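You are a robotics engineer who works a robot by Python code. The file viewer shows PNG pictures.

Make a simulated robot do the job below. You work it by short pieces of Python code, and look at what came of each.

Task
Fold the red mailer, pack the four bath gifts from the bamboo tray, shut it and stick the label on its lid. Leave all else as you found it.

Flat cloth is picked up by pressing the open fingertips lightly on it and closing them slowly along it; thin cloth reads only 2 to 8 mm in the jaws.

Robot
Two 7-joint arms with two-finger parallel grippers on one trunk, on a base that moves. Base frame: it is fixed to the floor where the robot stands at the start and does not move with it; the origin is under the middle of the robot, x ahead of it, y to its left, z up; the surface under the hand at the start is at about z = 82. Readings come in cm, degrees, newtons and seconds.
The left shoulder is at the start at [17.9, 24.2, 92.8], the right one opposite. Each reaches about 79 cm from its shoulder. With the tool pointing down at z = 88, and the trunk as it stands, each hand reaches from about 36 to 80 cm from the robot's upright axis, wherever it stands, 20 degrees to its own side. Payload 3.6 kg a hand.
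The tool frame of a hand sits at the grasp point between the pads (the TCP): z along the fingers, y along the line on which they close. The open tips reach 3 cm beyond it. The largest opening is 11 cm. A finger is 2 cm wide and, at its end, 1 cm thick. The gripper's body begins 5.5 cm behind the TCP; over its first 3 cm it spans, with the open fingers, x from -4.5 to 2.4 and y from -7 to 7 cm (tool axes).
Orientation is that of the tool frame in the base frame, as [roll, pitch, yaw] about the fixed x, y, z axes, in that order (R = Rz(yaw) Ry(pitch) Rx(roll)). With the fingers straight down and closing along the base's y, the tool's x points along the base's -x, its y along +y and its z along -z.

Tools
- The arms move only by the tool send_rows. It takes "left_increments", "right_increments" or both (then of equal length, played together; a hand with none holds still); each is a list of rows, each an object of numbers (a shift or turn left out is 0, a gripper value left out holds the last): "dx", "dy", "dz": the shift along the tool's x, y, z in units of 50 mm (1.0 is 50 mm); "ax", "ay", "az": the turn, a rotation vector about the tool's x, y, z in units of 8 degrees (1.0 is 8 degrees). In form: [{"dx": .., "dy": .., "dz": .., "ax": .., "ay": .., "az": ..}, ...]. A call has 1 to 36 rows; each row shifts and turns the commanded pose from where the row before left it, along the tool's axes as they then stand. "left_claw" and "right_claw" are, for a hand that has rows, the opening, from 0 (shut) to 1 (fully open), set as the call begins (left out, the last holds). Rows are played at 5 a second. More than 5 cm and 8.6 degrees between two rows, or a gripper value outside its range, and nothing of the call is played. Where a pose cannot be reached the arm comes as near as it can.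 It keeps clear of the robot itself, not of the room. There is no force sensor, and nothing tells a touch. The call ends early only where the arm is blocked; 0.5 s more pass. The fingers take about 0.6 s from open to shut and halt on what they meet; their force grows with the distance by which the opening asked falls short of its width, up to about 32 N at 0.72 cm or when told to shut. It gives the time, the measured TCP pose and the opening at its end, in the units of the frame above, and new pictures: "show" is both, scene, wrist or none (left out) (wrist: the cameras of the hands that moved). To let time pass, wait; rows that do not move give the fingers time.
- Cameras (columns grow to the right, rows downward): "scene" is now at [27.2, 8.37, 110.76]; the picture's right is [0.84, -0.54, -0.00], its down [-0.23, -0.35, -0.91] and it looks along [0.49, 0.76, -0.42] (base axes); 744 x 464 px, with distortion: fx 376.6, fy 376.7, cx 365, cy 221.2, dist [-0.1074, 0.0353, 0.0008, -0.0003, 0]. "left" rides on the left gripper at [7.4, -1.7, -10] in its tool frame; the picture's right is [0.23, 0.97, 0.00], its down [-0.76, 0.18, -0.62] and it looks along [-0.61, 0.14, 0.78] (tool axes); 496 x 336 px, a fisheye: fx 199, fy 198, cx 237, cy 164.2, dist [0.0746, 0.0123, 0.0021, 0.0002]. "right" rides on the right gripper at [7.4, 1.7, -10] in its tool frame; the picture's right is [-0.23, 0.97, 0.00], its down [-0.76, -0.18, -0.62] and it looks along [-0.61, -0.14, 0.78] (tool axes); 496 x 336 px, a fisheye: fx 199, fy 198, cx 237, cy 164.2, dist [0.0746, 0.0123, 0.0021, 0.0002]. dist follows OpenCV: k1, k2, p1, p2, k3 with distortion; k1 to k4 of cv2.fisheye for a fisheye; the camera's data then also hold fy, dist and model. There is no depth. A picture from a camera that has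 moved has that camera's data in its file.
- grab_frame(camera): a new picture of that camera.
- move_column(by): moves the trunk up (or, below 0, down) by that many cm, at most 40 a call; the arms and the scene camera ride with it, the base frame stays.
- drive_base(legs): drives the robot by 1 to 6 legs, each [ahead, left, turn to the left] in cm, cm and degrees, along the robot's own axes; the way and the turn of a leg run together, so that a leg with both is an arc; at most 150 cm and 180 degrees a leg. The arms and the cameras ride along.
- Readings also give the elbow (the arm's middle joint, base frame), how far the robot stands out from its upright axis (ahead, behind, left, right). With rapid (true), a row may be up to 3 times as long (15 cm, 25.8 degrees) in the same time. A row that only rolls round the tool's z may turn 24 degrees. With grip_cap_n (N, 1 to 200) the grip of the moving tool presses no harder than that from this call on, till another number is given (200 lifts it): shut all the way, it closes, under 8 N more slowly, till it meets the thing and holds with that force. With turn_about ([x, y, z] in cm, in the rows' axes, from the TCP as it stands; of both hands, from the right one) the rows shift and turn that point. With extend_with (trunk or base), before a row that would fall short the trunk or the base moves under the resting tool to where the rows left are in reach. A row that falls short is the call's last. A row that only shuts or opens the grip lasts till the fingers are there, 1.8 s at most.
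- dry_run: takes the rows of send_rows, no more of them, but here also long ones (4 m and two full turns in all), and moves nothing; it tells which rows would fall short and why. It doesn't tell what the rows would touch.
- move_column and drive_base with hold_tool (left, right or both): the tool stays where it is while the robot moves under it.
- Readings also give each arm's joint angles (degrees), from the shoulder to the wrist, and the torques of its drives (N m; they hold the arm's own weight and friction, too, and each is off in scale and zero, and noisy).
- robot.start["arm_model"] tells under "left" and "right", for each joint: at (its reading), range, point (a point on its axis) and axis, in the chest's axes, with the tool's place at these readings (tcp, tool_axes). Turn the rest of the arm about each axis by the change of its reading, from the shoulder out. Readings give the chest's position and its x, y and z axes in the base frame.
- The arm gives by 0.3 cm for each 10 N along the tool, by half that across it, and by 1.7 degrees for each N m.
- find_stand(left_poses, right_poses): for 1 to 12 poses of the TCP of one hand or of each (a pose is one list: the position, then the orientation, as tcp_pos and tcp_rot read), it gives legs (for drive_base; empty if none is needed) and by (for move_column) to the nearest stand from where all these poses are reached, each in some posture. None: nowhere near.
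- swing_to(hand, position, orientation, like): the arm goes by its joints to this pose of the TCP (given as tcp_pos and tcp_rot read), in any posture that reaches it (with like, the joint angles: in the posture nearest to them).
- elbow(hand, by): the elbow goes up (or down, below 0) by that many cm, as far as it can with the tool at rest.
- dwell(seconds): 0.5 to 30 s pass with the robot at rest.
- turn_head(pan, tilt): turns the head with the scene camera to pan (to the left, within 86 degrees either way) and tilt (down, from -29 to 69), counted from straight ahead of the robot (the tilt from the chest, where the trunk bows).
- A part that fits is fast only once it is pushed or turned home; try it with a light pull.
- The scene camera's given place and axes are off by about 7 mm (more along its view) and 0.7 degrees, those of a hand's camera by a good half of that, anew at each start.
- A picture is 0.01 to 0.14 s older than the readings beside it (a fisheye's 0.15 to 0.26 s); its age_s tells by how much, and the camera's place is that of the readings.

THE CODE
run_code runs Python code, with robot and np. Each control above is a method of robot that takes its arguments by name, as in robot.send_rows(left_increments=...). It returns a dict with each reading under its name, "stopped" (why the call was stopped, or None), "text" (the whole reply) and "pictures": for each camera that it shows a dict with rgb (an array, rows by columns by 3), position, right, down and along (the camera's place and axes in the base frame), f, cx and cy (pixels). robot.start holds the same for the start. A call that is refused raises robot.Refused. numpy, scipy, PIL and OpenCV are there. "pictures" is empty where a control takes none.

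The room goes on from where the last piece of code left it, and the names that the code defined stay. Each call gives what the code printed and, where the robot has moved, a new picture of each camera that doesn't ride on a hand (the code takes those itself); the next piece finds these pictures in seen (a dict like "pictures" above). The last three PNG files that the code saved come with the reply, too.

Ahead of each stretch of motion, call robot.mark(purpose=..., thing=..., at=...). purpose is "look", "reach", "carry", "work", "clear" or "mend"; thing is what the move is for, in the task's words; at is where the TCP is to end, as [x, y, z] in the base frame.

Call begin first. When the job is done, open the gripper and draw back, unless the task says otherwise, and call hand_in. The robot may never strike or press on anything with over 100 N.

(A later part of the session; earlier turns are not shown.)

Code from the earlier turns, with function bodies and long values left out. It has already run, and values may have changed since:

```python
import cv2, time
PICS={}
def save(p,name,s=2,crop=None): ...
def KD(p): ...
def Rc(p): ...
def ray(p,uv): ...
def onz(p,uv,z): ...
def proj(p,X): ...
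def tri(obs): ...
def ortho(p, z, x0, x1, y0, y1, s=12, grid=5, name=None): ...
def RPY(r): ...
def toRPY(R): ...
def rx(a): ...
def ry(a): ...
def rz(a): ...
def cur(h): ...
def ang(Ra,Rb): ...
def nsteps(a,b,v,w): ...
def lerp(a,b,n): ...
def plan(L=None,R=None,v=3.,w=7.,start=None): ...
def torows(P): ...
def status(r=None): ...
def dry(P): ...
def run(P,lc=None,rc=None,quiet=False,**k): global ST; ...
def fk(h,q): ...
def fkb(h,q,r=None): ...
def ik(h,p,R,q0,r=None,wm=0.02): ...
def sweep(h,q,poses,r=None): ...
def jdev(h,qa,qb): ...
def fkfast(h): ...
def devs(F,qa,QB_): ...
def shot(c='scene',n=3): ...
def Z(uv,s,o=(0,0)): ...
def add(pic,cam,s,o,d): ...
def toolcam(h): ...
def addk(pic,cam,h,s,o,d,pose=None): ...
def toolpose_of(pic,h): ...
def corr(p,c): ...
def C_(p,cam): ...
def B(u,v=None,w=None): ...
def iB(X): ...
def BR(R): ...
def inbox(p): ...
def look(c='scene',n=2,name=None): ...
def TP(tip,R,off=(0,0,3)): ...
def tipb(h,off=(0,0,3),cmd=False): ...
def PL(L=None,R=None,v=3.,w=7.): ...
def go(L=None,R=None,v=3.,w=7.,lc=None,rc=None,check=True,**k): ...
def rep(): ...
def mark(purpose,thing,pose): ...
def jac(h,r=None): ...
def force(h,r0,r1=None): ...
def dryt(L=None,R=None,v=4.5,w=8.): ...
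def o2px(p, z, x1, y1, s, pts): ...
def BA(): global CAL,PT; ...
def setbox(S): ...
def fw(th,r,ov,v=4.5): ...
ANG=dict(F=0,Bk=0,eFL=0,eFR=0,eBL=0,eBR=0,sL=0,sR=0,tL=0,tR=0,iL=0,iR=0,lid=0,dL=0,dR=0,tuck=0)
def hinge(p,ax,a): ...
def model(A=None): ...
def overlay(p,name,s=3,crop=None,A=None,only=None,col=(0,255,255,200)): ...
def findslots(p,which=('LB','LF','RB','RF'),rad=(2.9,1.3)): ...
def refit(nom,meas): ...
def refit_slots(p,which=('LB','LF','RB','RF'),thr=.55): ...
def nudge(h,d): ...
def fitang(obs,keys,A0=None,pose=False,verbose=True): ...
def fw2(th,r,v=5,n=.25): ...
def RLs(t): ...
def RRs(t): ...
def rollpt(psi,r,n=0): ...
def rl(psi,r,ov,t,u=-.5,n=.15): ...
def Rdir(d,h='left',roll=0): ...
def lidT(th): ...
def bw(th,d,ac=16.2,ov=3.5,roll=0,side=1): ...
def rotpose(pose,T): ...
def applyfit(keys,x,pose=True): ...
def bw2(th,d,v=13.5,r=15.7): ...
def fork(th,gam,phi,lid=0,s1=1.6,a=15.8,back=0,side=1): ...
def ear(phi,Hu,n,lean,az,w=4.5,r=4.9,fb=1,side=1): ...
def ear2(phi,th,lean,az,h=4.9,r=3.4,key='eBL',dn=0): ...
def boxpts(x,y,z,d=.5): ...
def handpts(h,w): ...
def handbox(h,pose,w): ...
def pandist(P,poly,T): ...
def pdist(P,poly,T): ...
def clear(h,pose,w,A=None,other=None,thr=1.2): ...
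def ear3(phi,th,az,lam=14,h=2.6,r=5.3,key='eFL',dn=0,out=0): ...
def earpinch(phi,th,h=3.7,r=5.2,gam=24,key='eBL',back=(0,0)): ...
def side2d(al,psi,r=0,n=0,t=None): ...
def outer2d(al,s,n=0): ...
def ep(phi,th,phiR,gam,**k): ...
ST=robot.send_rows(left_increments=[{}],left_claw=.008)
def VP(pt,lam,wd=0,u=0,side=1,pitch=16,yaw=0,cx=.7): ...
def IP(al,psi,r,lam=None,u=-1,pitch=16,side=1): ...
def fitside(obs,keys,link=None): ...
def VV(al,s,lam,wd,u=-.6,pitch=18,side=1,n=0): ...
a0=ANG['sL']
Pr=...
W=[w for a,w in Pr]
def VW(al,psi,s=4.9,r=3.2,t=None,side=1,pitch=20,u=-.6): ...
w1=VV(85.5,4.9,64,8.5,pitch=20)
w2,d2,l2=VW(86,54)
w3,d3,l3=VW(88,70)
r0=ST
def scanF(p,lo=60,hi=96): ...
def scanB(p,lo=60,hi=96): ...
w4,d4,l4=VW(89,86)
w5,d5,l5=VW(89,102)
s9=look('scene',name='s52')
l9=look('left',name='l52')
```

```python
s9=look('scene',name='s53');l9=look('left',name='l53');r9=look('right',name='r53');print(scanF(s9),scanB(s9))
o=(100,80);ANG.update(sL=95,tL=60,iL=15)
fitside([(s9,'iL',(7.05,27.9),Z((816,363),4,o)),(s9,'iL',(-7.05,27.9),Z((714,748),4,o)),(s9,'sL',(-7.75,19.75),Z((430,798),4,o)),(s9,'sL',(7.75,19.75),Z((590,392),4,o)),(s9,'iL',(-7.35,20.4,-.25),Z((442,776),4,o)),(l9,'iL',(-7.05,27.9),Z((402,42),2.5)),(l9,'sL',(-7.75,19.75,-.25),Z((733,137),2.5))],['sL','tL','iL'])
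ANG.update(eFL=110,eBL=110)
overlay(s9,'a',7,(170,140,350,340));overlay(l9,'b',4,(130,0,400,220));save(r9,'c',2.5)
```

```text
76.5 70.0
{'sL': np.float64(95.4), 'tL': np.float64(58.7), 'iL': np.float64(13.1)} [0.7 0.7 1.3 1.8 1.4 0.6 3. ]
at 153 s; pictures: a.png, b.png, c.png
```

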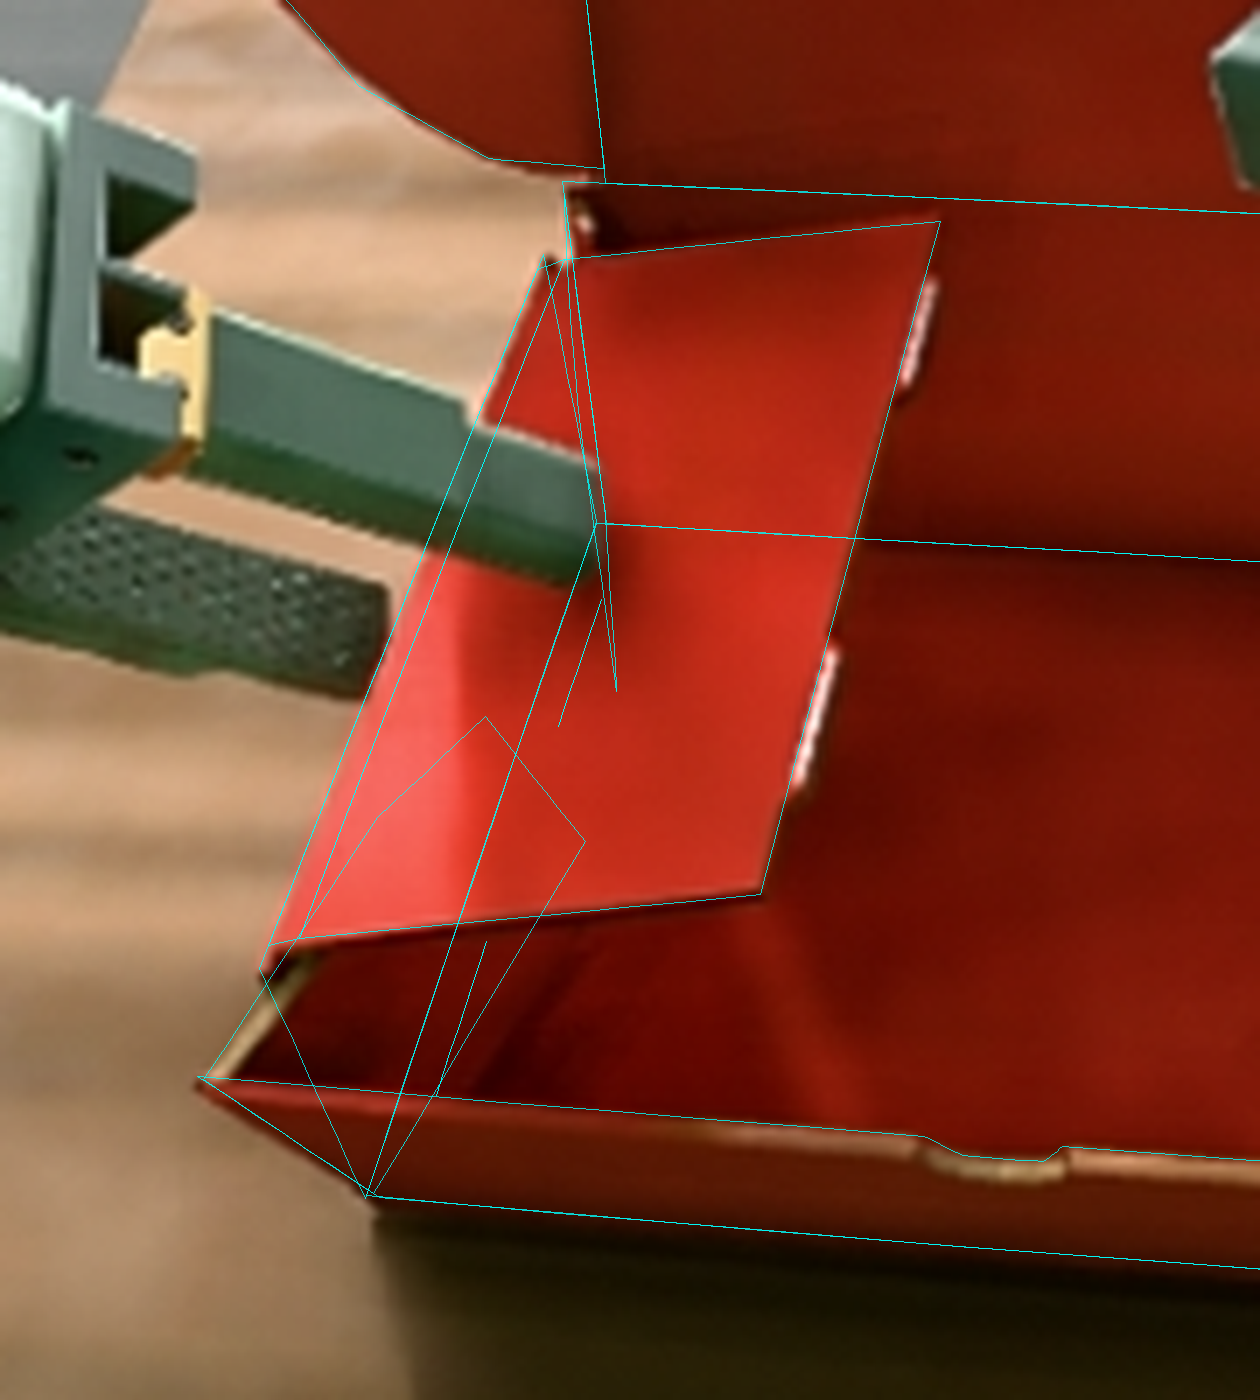

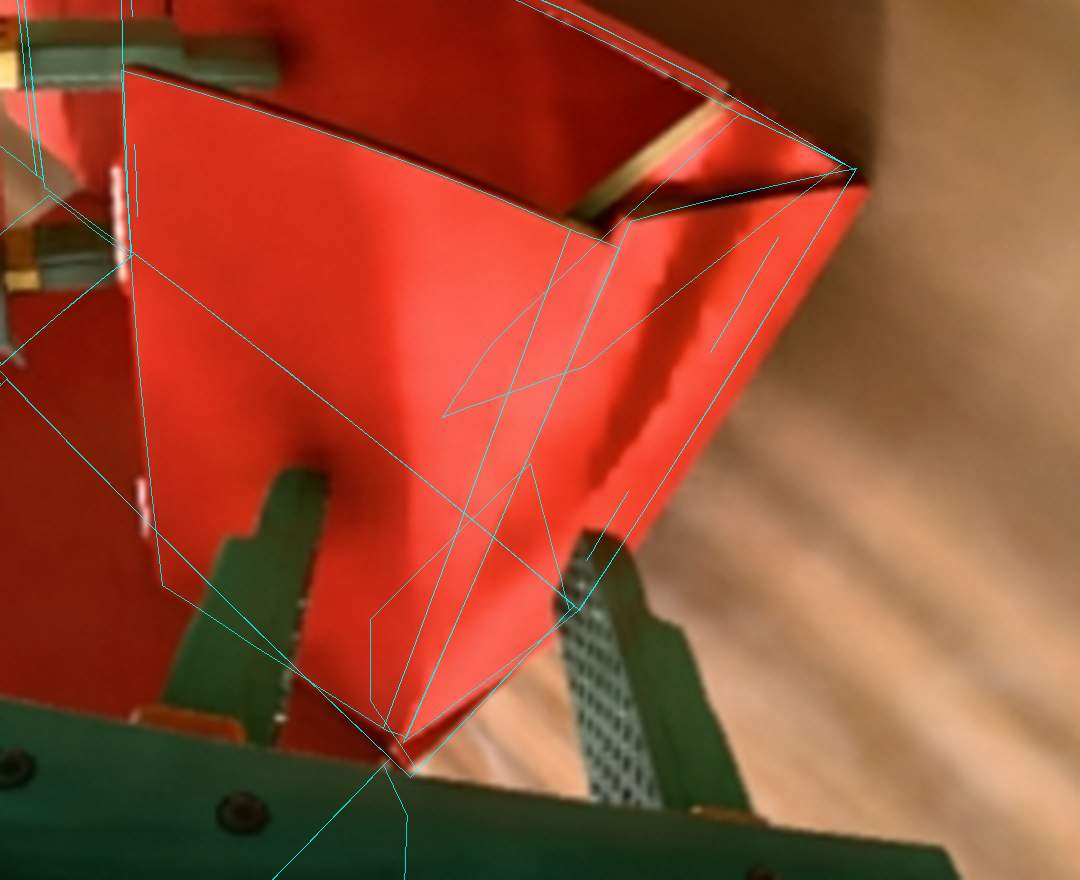

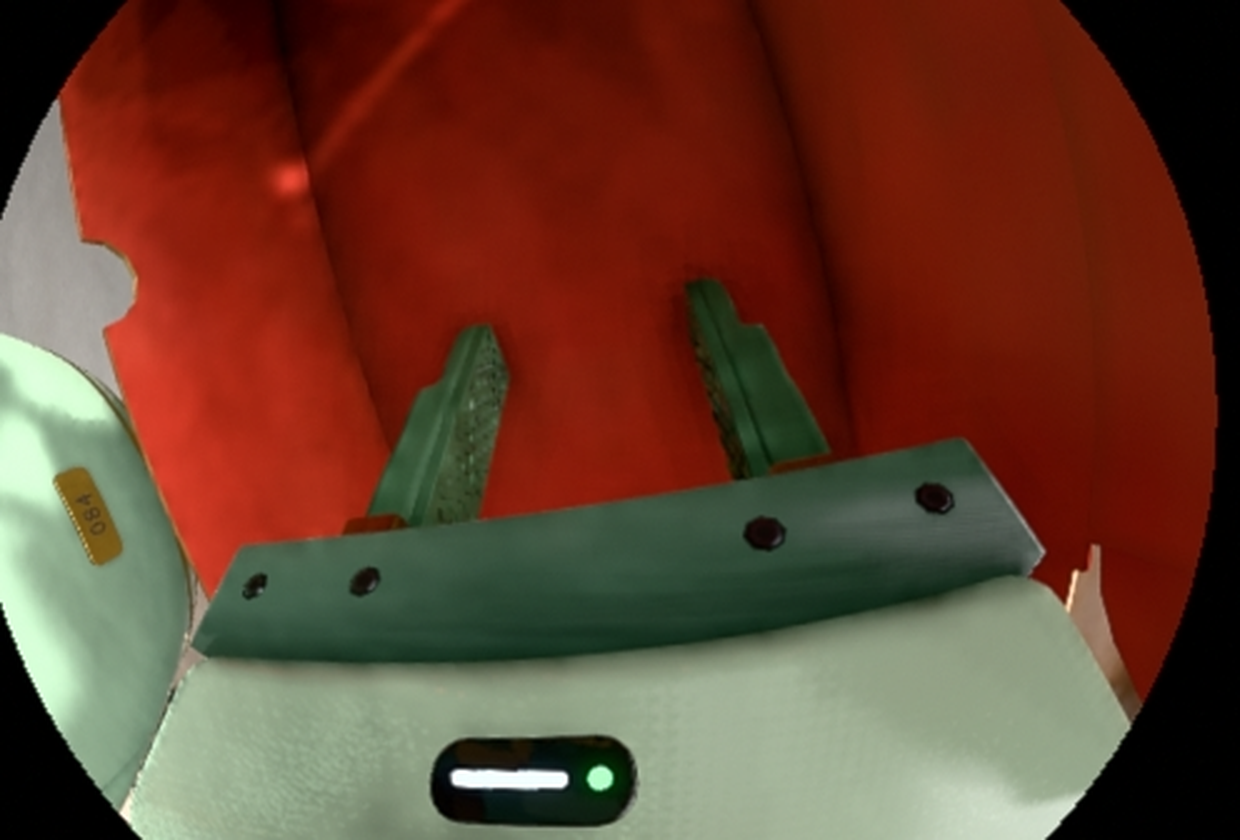

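```python
ANG.update(sL=91,tL=60,iL=12,eFL=106,eBL=106)
WR=[TP((.2,-3.6,1.8),RRs(36)),TP((.1,.5,3.0),RRs(55)),TP((0,6.3,3.7),RRs(70))]
q=np.array(ST['right_joint angles'])
for w in WR+[TP((0,11.5,2.2),RRs(70))]:
    q,e=ik('right',w[0],w[1],q);print(clear('right',w,4.4,other=(w4,5.2),thr=2),q.round(),round(e,2),iB(fkb('right',q)[2][[3,5]]).round().tolist())
print(dryt([w4],WR));print(dryt(None,WR+[TP((0,11.5,2.2),RRs(70))]))
```

```text
hands 12.6 f+-base:1.09 f+-table:1.46 f--base:1.09 f--table:1.46 [  92.   34.  -90.  109. -110.   60.  -29.] 0.0 [[-8.0, -44.0, 22.0], [0.0, -17.0, 20.0]]
hands 8.7  [  81.   35.  -83.  108. -102.   43.  -34.] 0.0 [[-9.0, -45.0, 17.0], [0.0, -18.0, 16.0]]
hands 4.4  [ 72.  28. -80. 101. -90.  29. -45.] 0.0 [[-10.0, -42.0, 13.0], [0.0, -14.0, 11.0]]
hands 1.9 f+-base:1.14 f+-eBL:-0.12 f+-sL:0.08 f+-table:1.51 f--base:1.14 f--eFL:-0.11 f--sL:0.08 f--table:1.51 body-base:0.75 body-F:1.71 body-Bk:1.98 body-table:1.13 [ 73.  19. -83.  93. -92.  25. -42.] 0.0 [[-9.0, -37.0, 12.0], [0.0, -9.0, 10.0]]
(7, 'every row is in reach')
(9, 'every row is in reach')
at 153 s; pictures: scene
```

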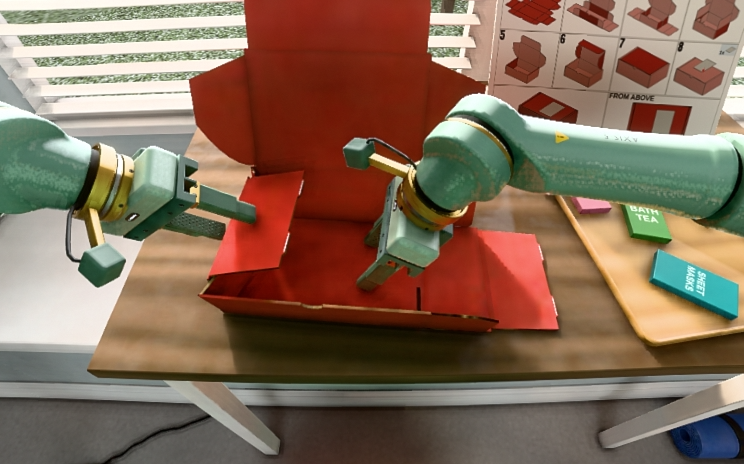

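```python
mark('mend','red mailer left ears',WR[-1])
go([w4],WR,v=2.6,lc=d4/11)
s9=look('scene',name='s54');l9=look('left',name='l54');r9=look('right',name='r54');print(force('left',r0),scanF(s9),scanB(s9))
ANG.update(F=scanF(s9),Bk=scanB(s9))
overlay(s9,'a',4,(100,80,420,360));overlay(l9,'b',2.5);overlay(r9,'c',2.5)
```

```text
err left [-0.03 -0.02  0.42] 0.7
  left tip [ 0.02 10.58  7.21] err [-0.03 -0.02  0.42] [-0.6 -0.2 -0.3] w 5.18 q [  48   58  -34  126 -116   72 -147] tq [ 4.87  5.27  6.39 -0.06 -0.2   0.09  0.03]
  right tip [0.1  6.11 3.52] err [ 0.11 -0.18 -0.17] [-0.2  0.1  0.1] w 5.52 q [ 65  27 -71 102 -98  37 -46] tq [12.29 -0.02  6.66  2.79  0.2  -0.67  0.09]
[-3.61 -0.19  6.15] 76.0 69.5
at 155 s; pictures: scene, a.png, b.png, c.png
```

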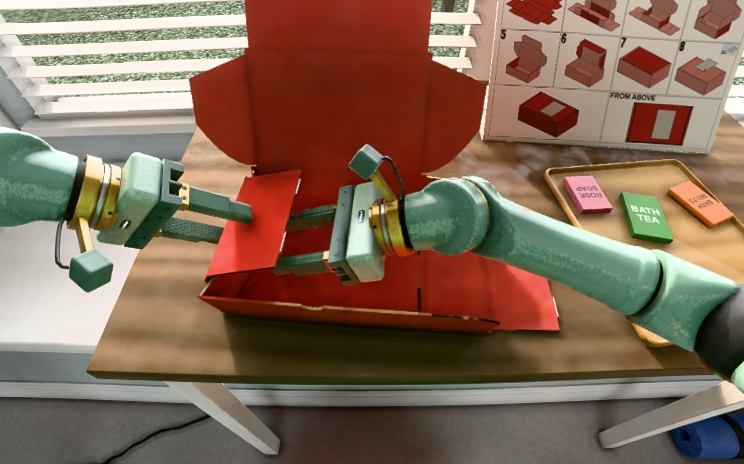

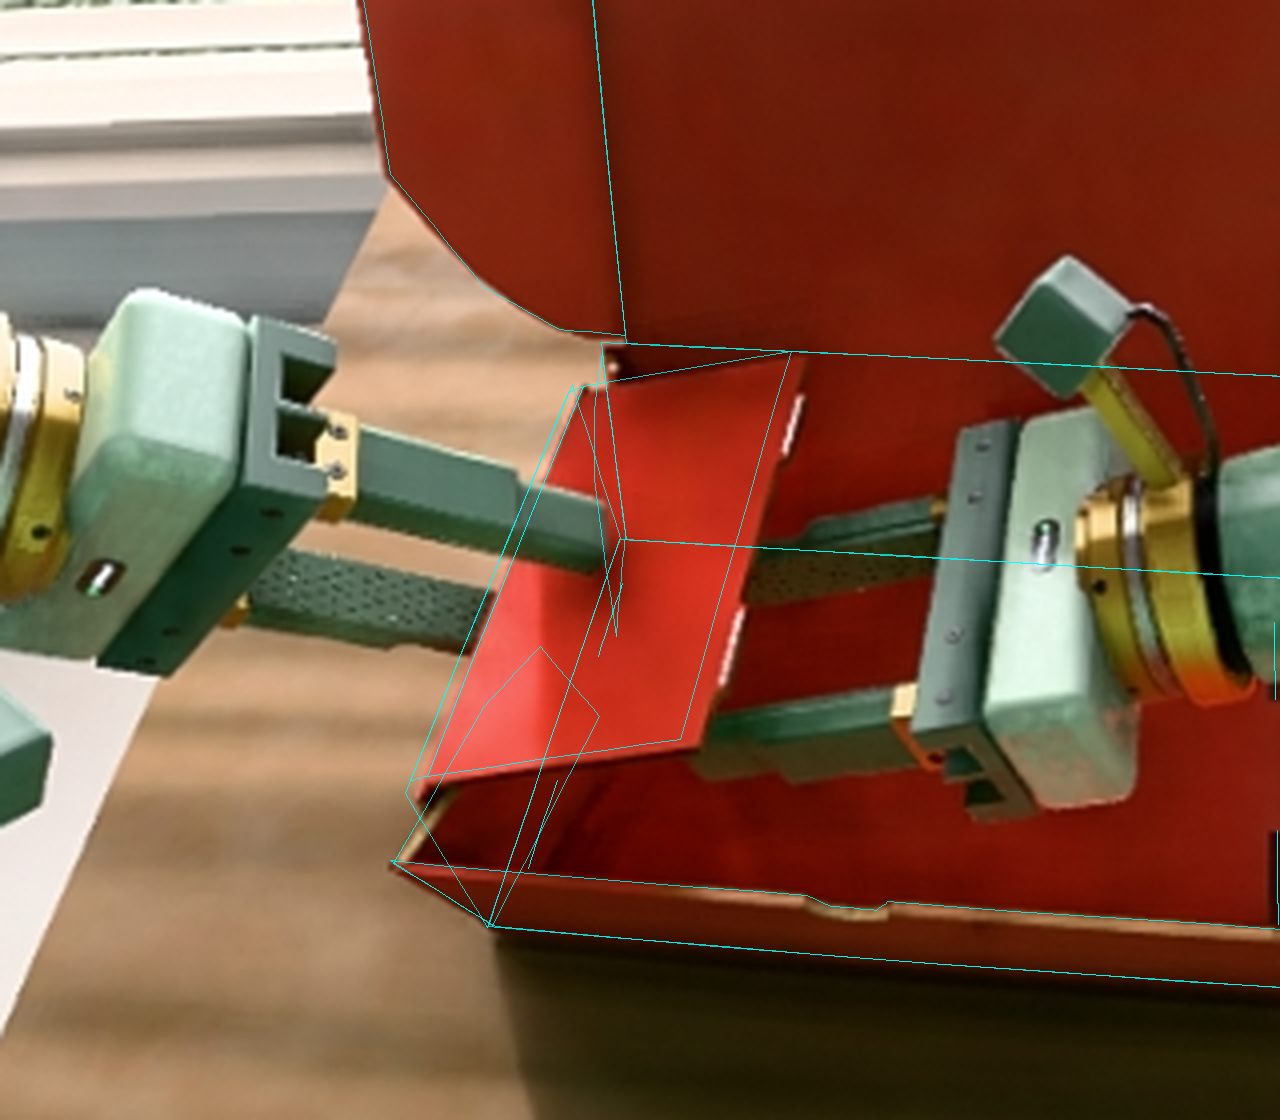

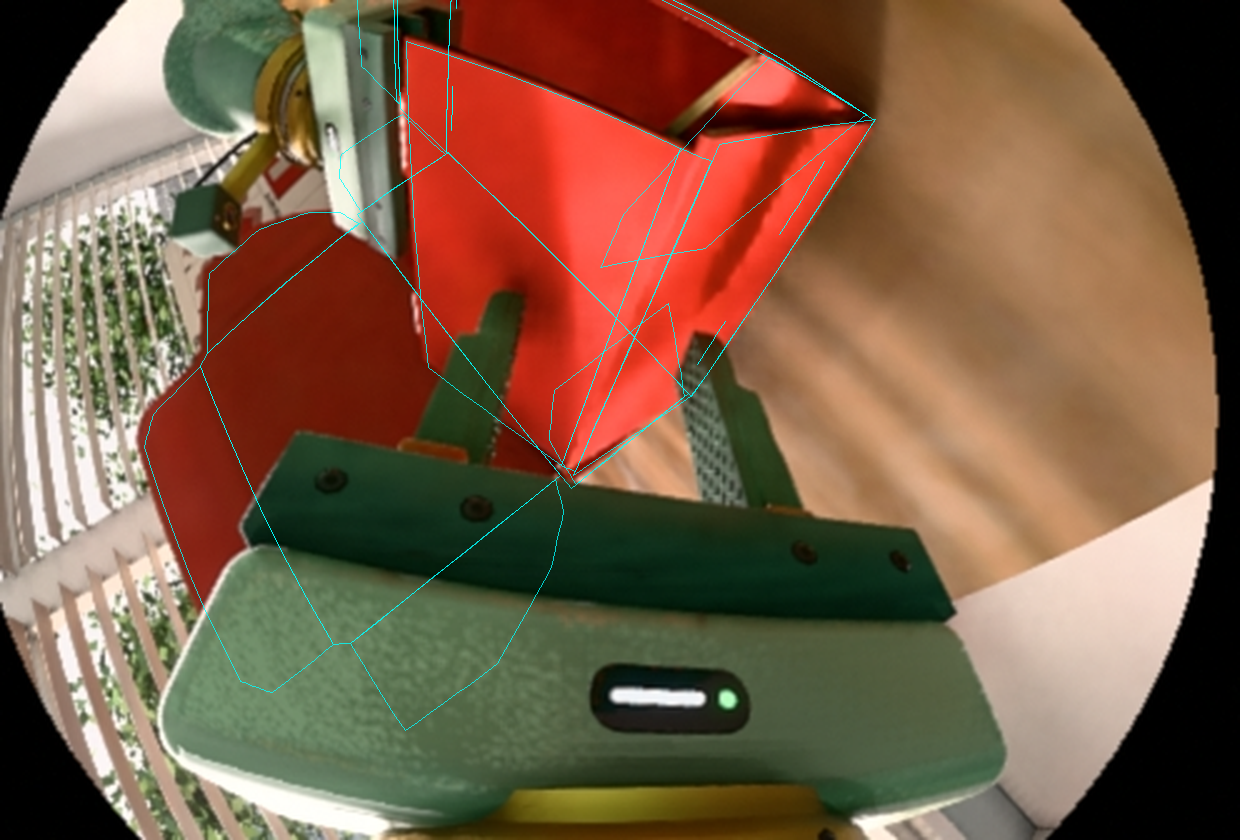

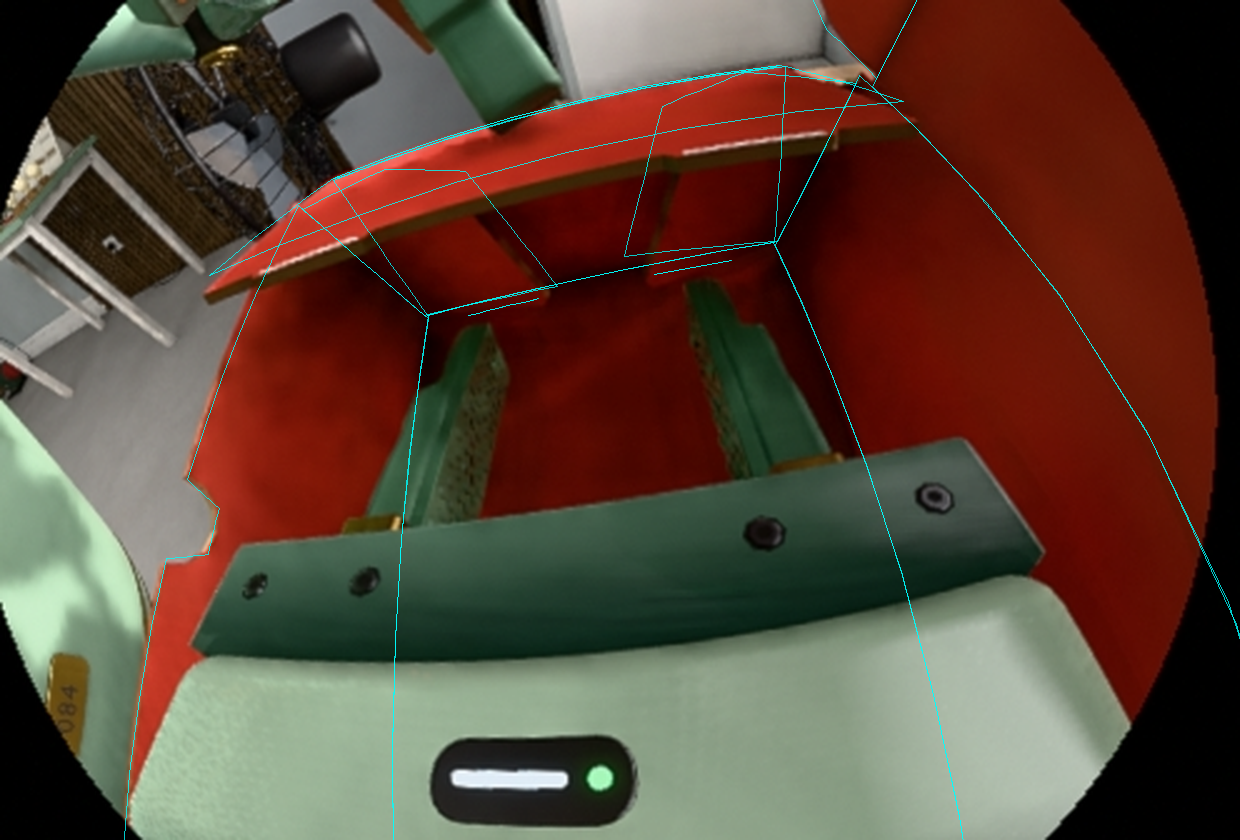

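```python
fitside([(r9,'eBL',(7.95,18.92),Z((650,278),2.5)),(r9,'eFL',(-7.95,18.92),Z((548,297),2.5))],['eBL','eFL'])
W=[TP((0,8.0,3.6),RRs(70)),TP((0,10.0,2.8),RRs(70))]
rr0=ST;mark('mend','red mailer left ears',W[-1])
go(None,W,v=[1.9,.8])
s9=look('scene',name='s55');l9=look('left',name='l55');r9=look('right',name='r55');print(force('left',r0),force('right',rr0),scanF(s9),scanB(s9),findslots(s9,('RF',)))
ANG.update(F=scanF(s9),Bk=scanB(s9),eBL=102,eFL=102)
overlay(s9,'a',4,(100,80,420,360));overlay(l9,'b',2.5);overlay(r9,'c',2.5)
```

```text
{'eBL': np.float64(117.9), 'eFL': np.float64(111.1)} [2.2 2. ]
  err right [ 0.05 -0.93  0.08] 1.3
  left tip [ 0.02 11.1   7.42] err [-0.05  0.49  0.63] [-0.7 -0.4  0. ] w 5.12 q [  47   58  -33  125 -115   72 -147] tq [3.44 1.96 1.86 2.15 1.03 0.12 0.03]
  right tip [0.29 9.1  2.89] err [ 0.22 -0.91  0.08] [ 0.2 -0.6 -1.1] w 5.53 q [  65   22  -73   98 -103   34  -42] tq [10.69 -6.71  3.66  4.2   0.28 -0.45  0.11]
[-3.01 11.   11.86] [  1.68 -16.9    4.55] 75.0 68.0 {'RF': (array([ -4.13, -11.42,   0.  ]), 0.86)}
at 156 s; pictures: scene, a.png, b.png, c.png
```

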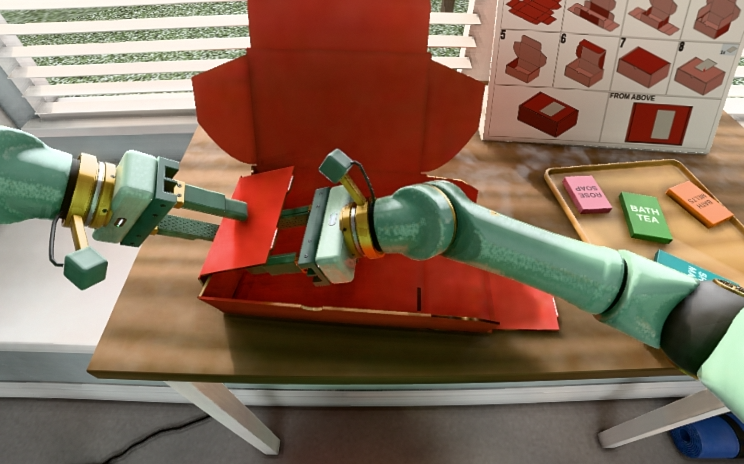

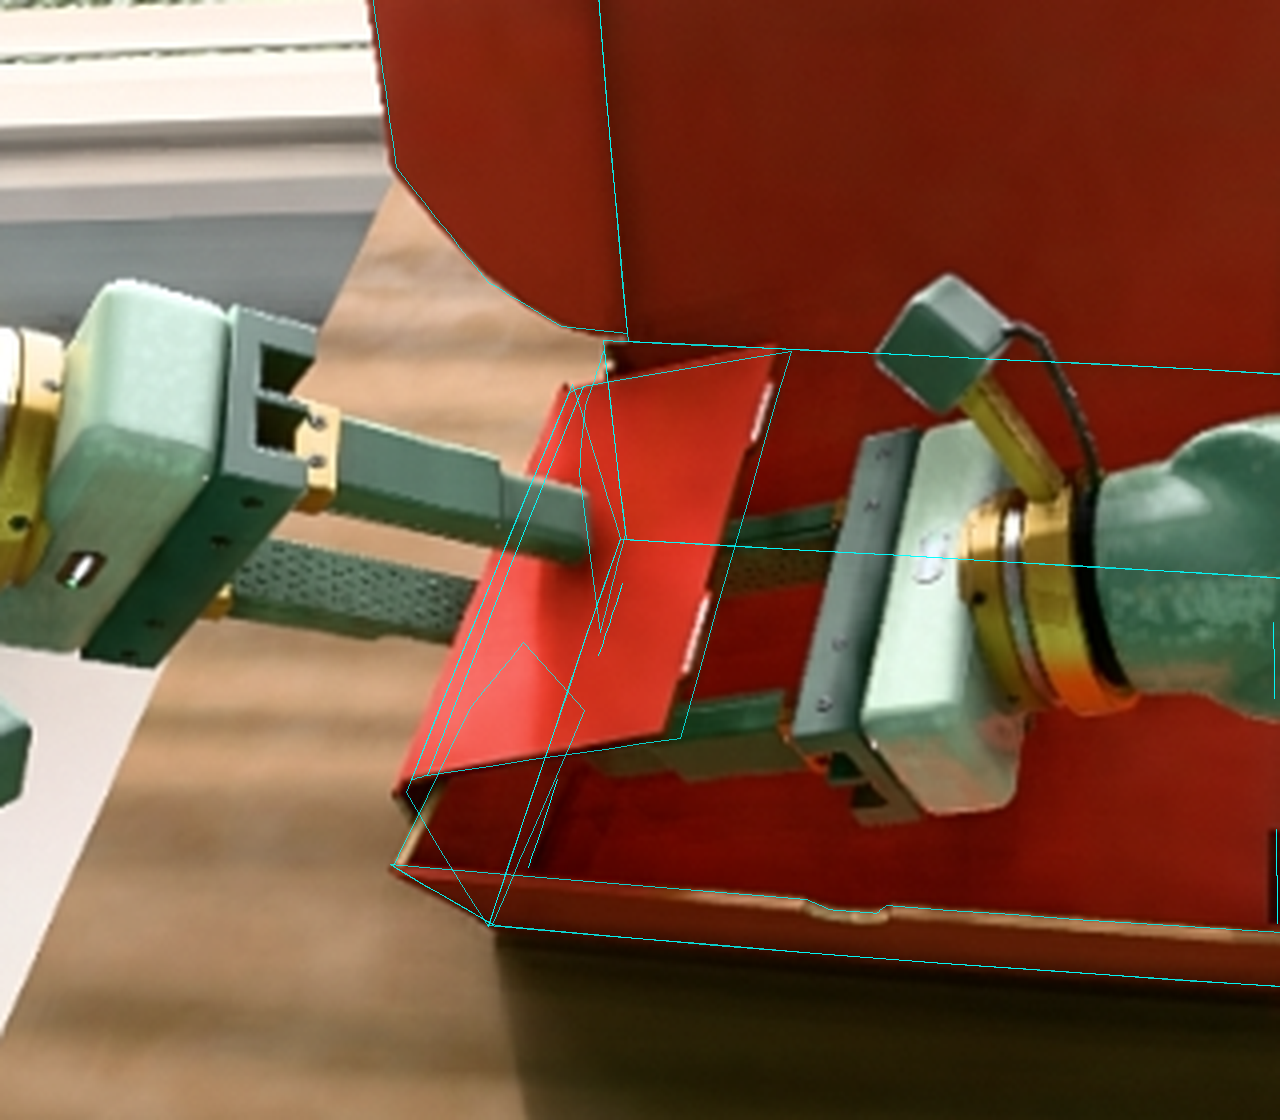

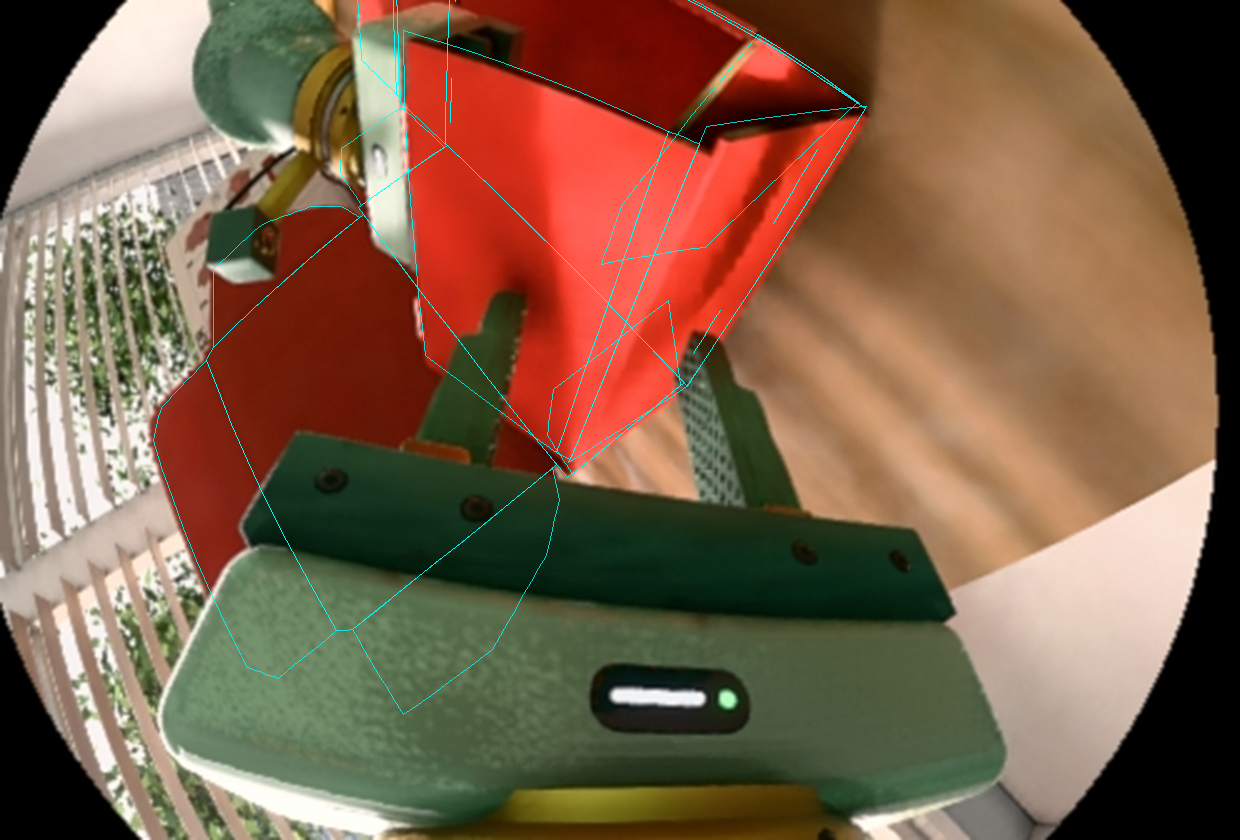

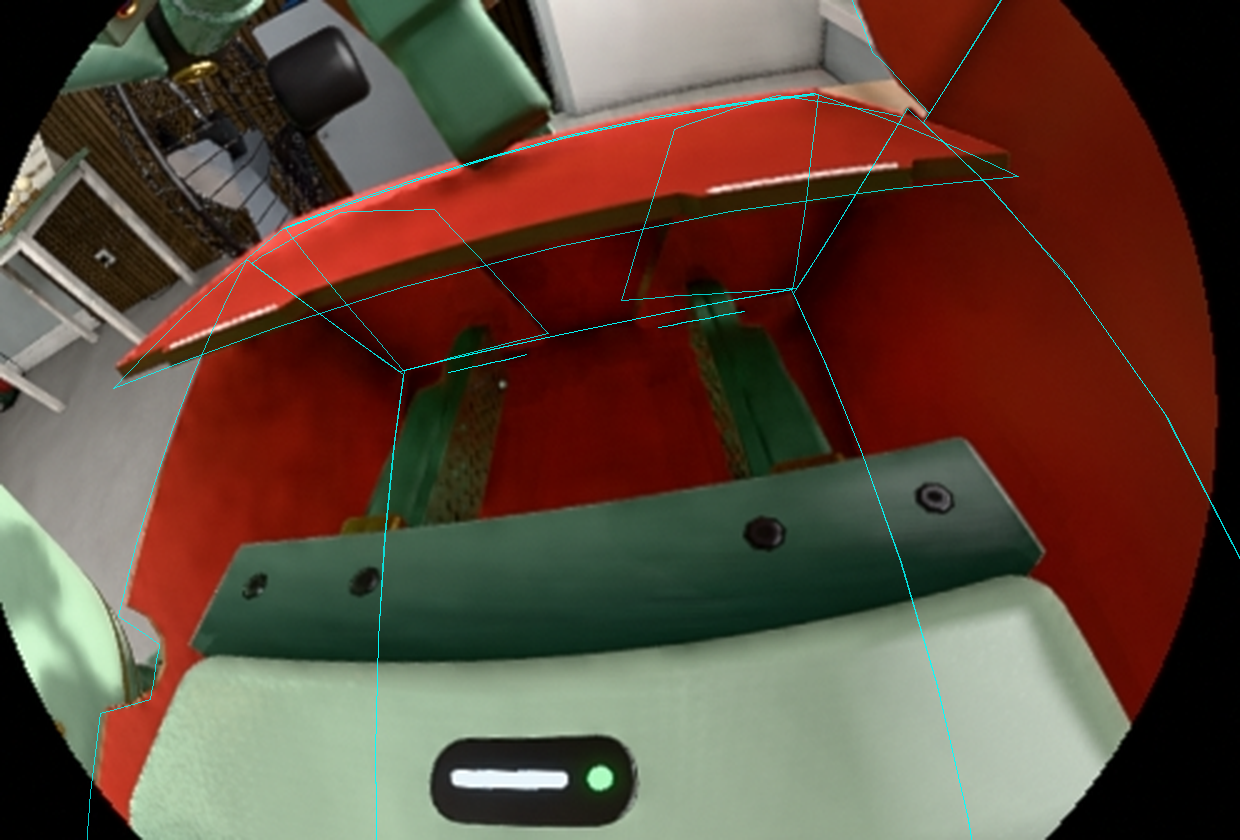

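```python
ANG.update(sL=89,tL=58,iL=13,eFL=105,eBL=111)
wl=nudge('left',(0,.5,.15))
WR=[TP((0,4.5,4.2),RRs(66)),TP((-1,.5,7.5),RRs(55)),TP((-5,-2.5,10),RRs(45)),TP((-8.3,-3.6,8.9),RRs(40)),TP((-8.2,-1.2,5.0),RRs(40))]
for w in WR+lerp(WR[2],WR[3],3): print(clear('right',w,5.5,other=(wl,5.2),thr=1.5))
print(dryt([wl],WR))
mark('mend','red mailer front wall',WR[-1])
go([wl],WR,v=2.8)
s9=look('scene',name='s56');l9=look('left',name='l56');r9=look('right',name='r56');print(force('left',r0),scanF(s9),scanB(s9),findslots(s9,('RF','RB')))
ANG.update(F=scanF(s9),Bk=scanB(s9))
overlay(s9,'a',4,(100,80,420,360));overlay(l9,'b',2.5);overlay(r9,'c',2.5)
```

```text
hands 5.6 
hands 7.8 
hands 10.4 
hands 11.9 
hands 10.2 f--F:1.18 body-F:1.27
hands 10.8 
hands 11.3 f--F:1.27
hands 11.9 
(9, 'every row is in reach')
  err left [-0.01 -0.2   0.41] 0.7
  left tip [ 0.08 10.91  7.35] err [ 0.03 -0.2   0.41] [-0.7 -0.1 -0.2] w 5.23 q [  47   58  -32  125 -115   73 -148] tq [ 4.82  5.67  6.01 -0.17 -0.56  0.2   0.07]
  right tip [-7.95 -1.39  4.85] err [ 0.25 -0.2  -0.16] [ 0.2 -0.1 -0. ] w 5.52 q [  87   34  -84  127 -125   65  -11] tq [10.99  1.36  6.4   0.52 -0.09 -0.61  0.09]
[-3.4  -1.08  6.77] 75.5 68.5 {'RF': (array([ -3.08, -11.62,   0.  ]), 0.11), 'RB': (array([  3.33, -10.82,   0.  ]), 0.14)}
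at 160 s; pictures: scene, a.png, b.png, c.png
```

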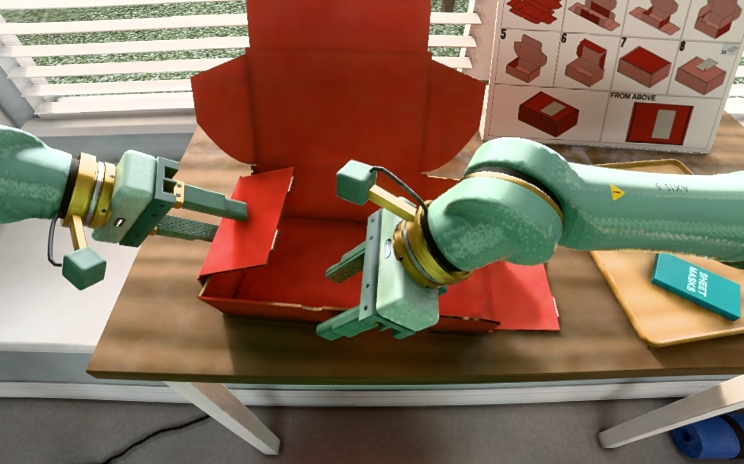

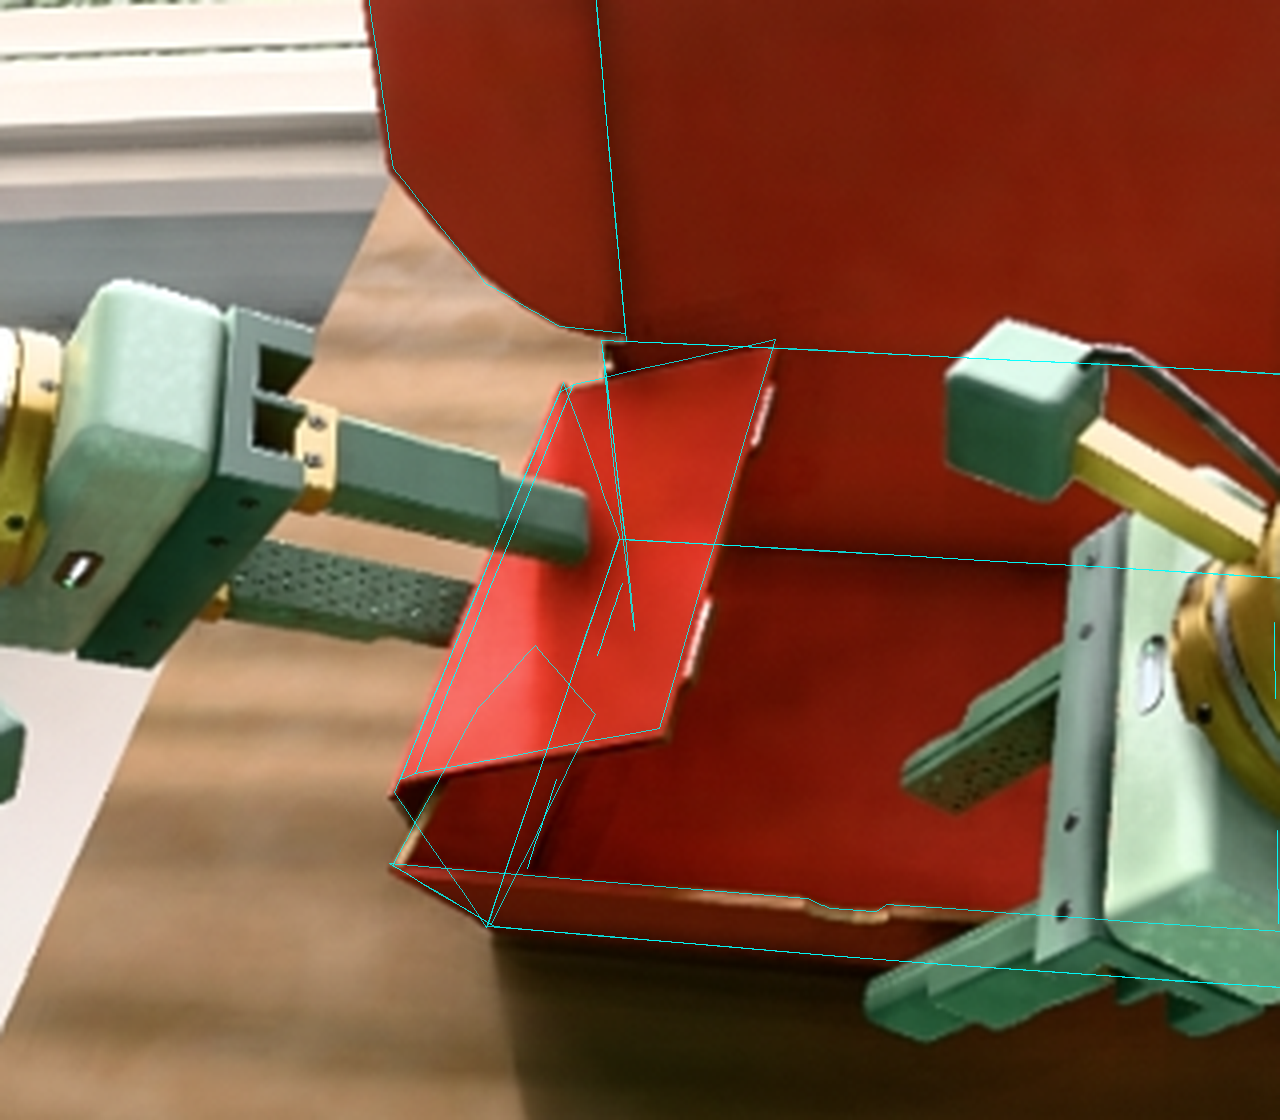

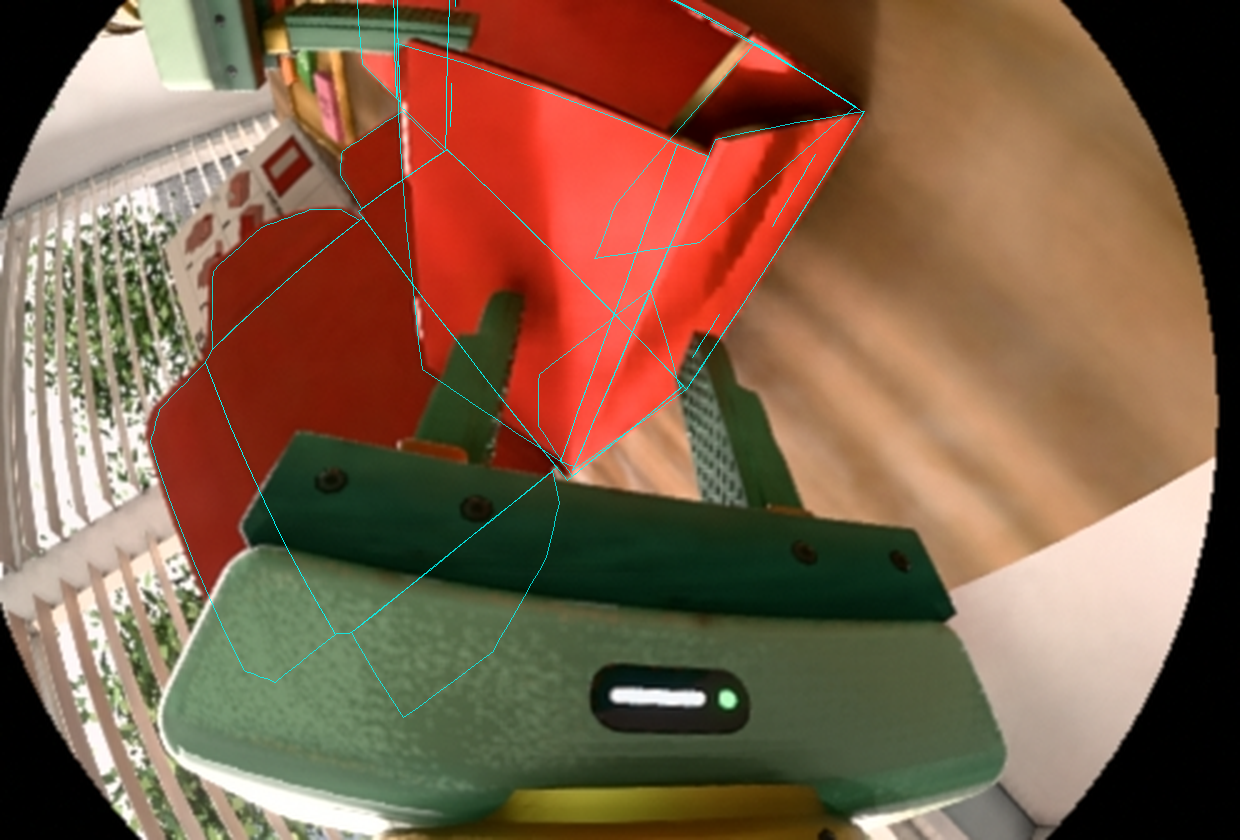

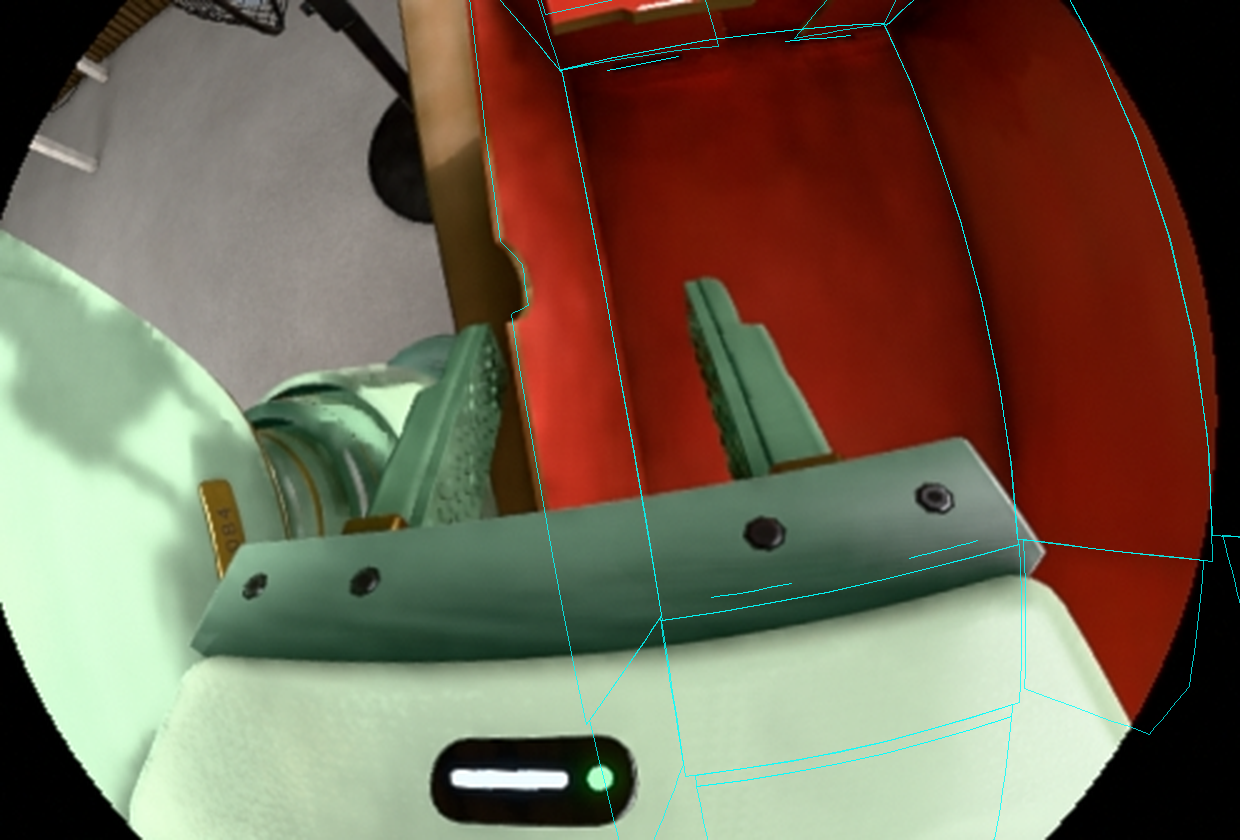

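```python
WR=[TP((-7.2,-1.2,5.05),RRs(40)),TP((-5.3,-1.2,5.25),RRs(40))]
rr0=ST;mark('work','red mailer front wall',WR[-1])
go(None,WR,v=[1.2,.7])
s9=look('scene',name='s57');l9=look('left',name='l57');r9=look('right',name='r57');print(force('left',r0),force('right',rr0),scanF(s9),scanB(s9))
ANG.update(F=90,eFL=90,Bk=scanB(s9))
overlay(s9,'a',4,(100,80,520,360));overlay(l9,'b',2.5);overlay(r9,'c',2.5)
```

```text
left tip [ 0.07 10.9   7.33] err [ 0.02 -0.21  0.39] [-0.7 -0.1 -0.2] w 5.23 q [  47   58  -32  125 -115   73 -148] tq [ 5.    5.19  5.91 -0.4  -0.6   0.17  0.06]
  right tip [-5.14 -1.39  5.2 ] err [ 0.16 -0.19 -0.06] [ 0.2 -0.  -0. ] w 5.53 q [  88   34  -82  122 -120   65  -18] tq [12.53  1.03  6.95  0.44 -0.29 -0.64  0.17]
[-5.07  0.3   7.29] [-0.71 -0.41 -2.33] 90.5 68.5
at 161 s; pictures: scene, a.png, b.png, c.png
```

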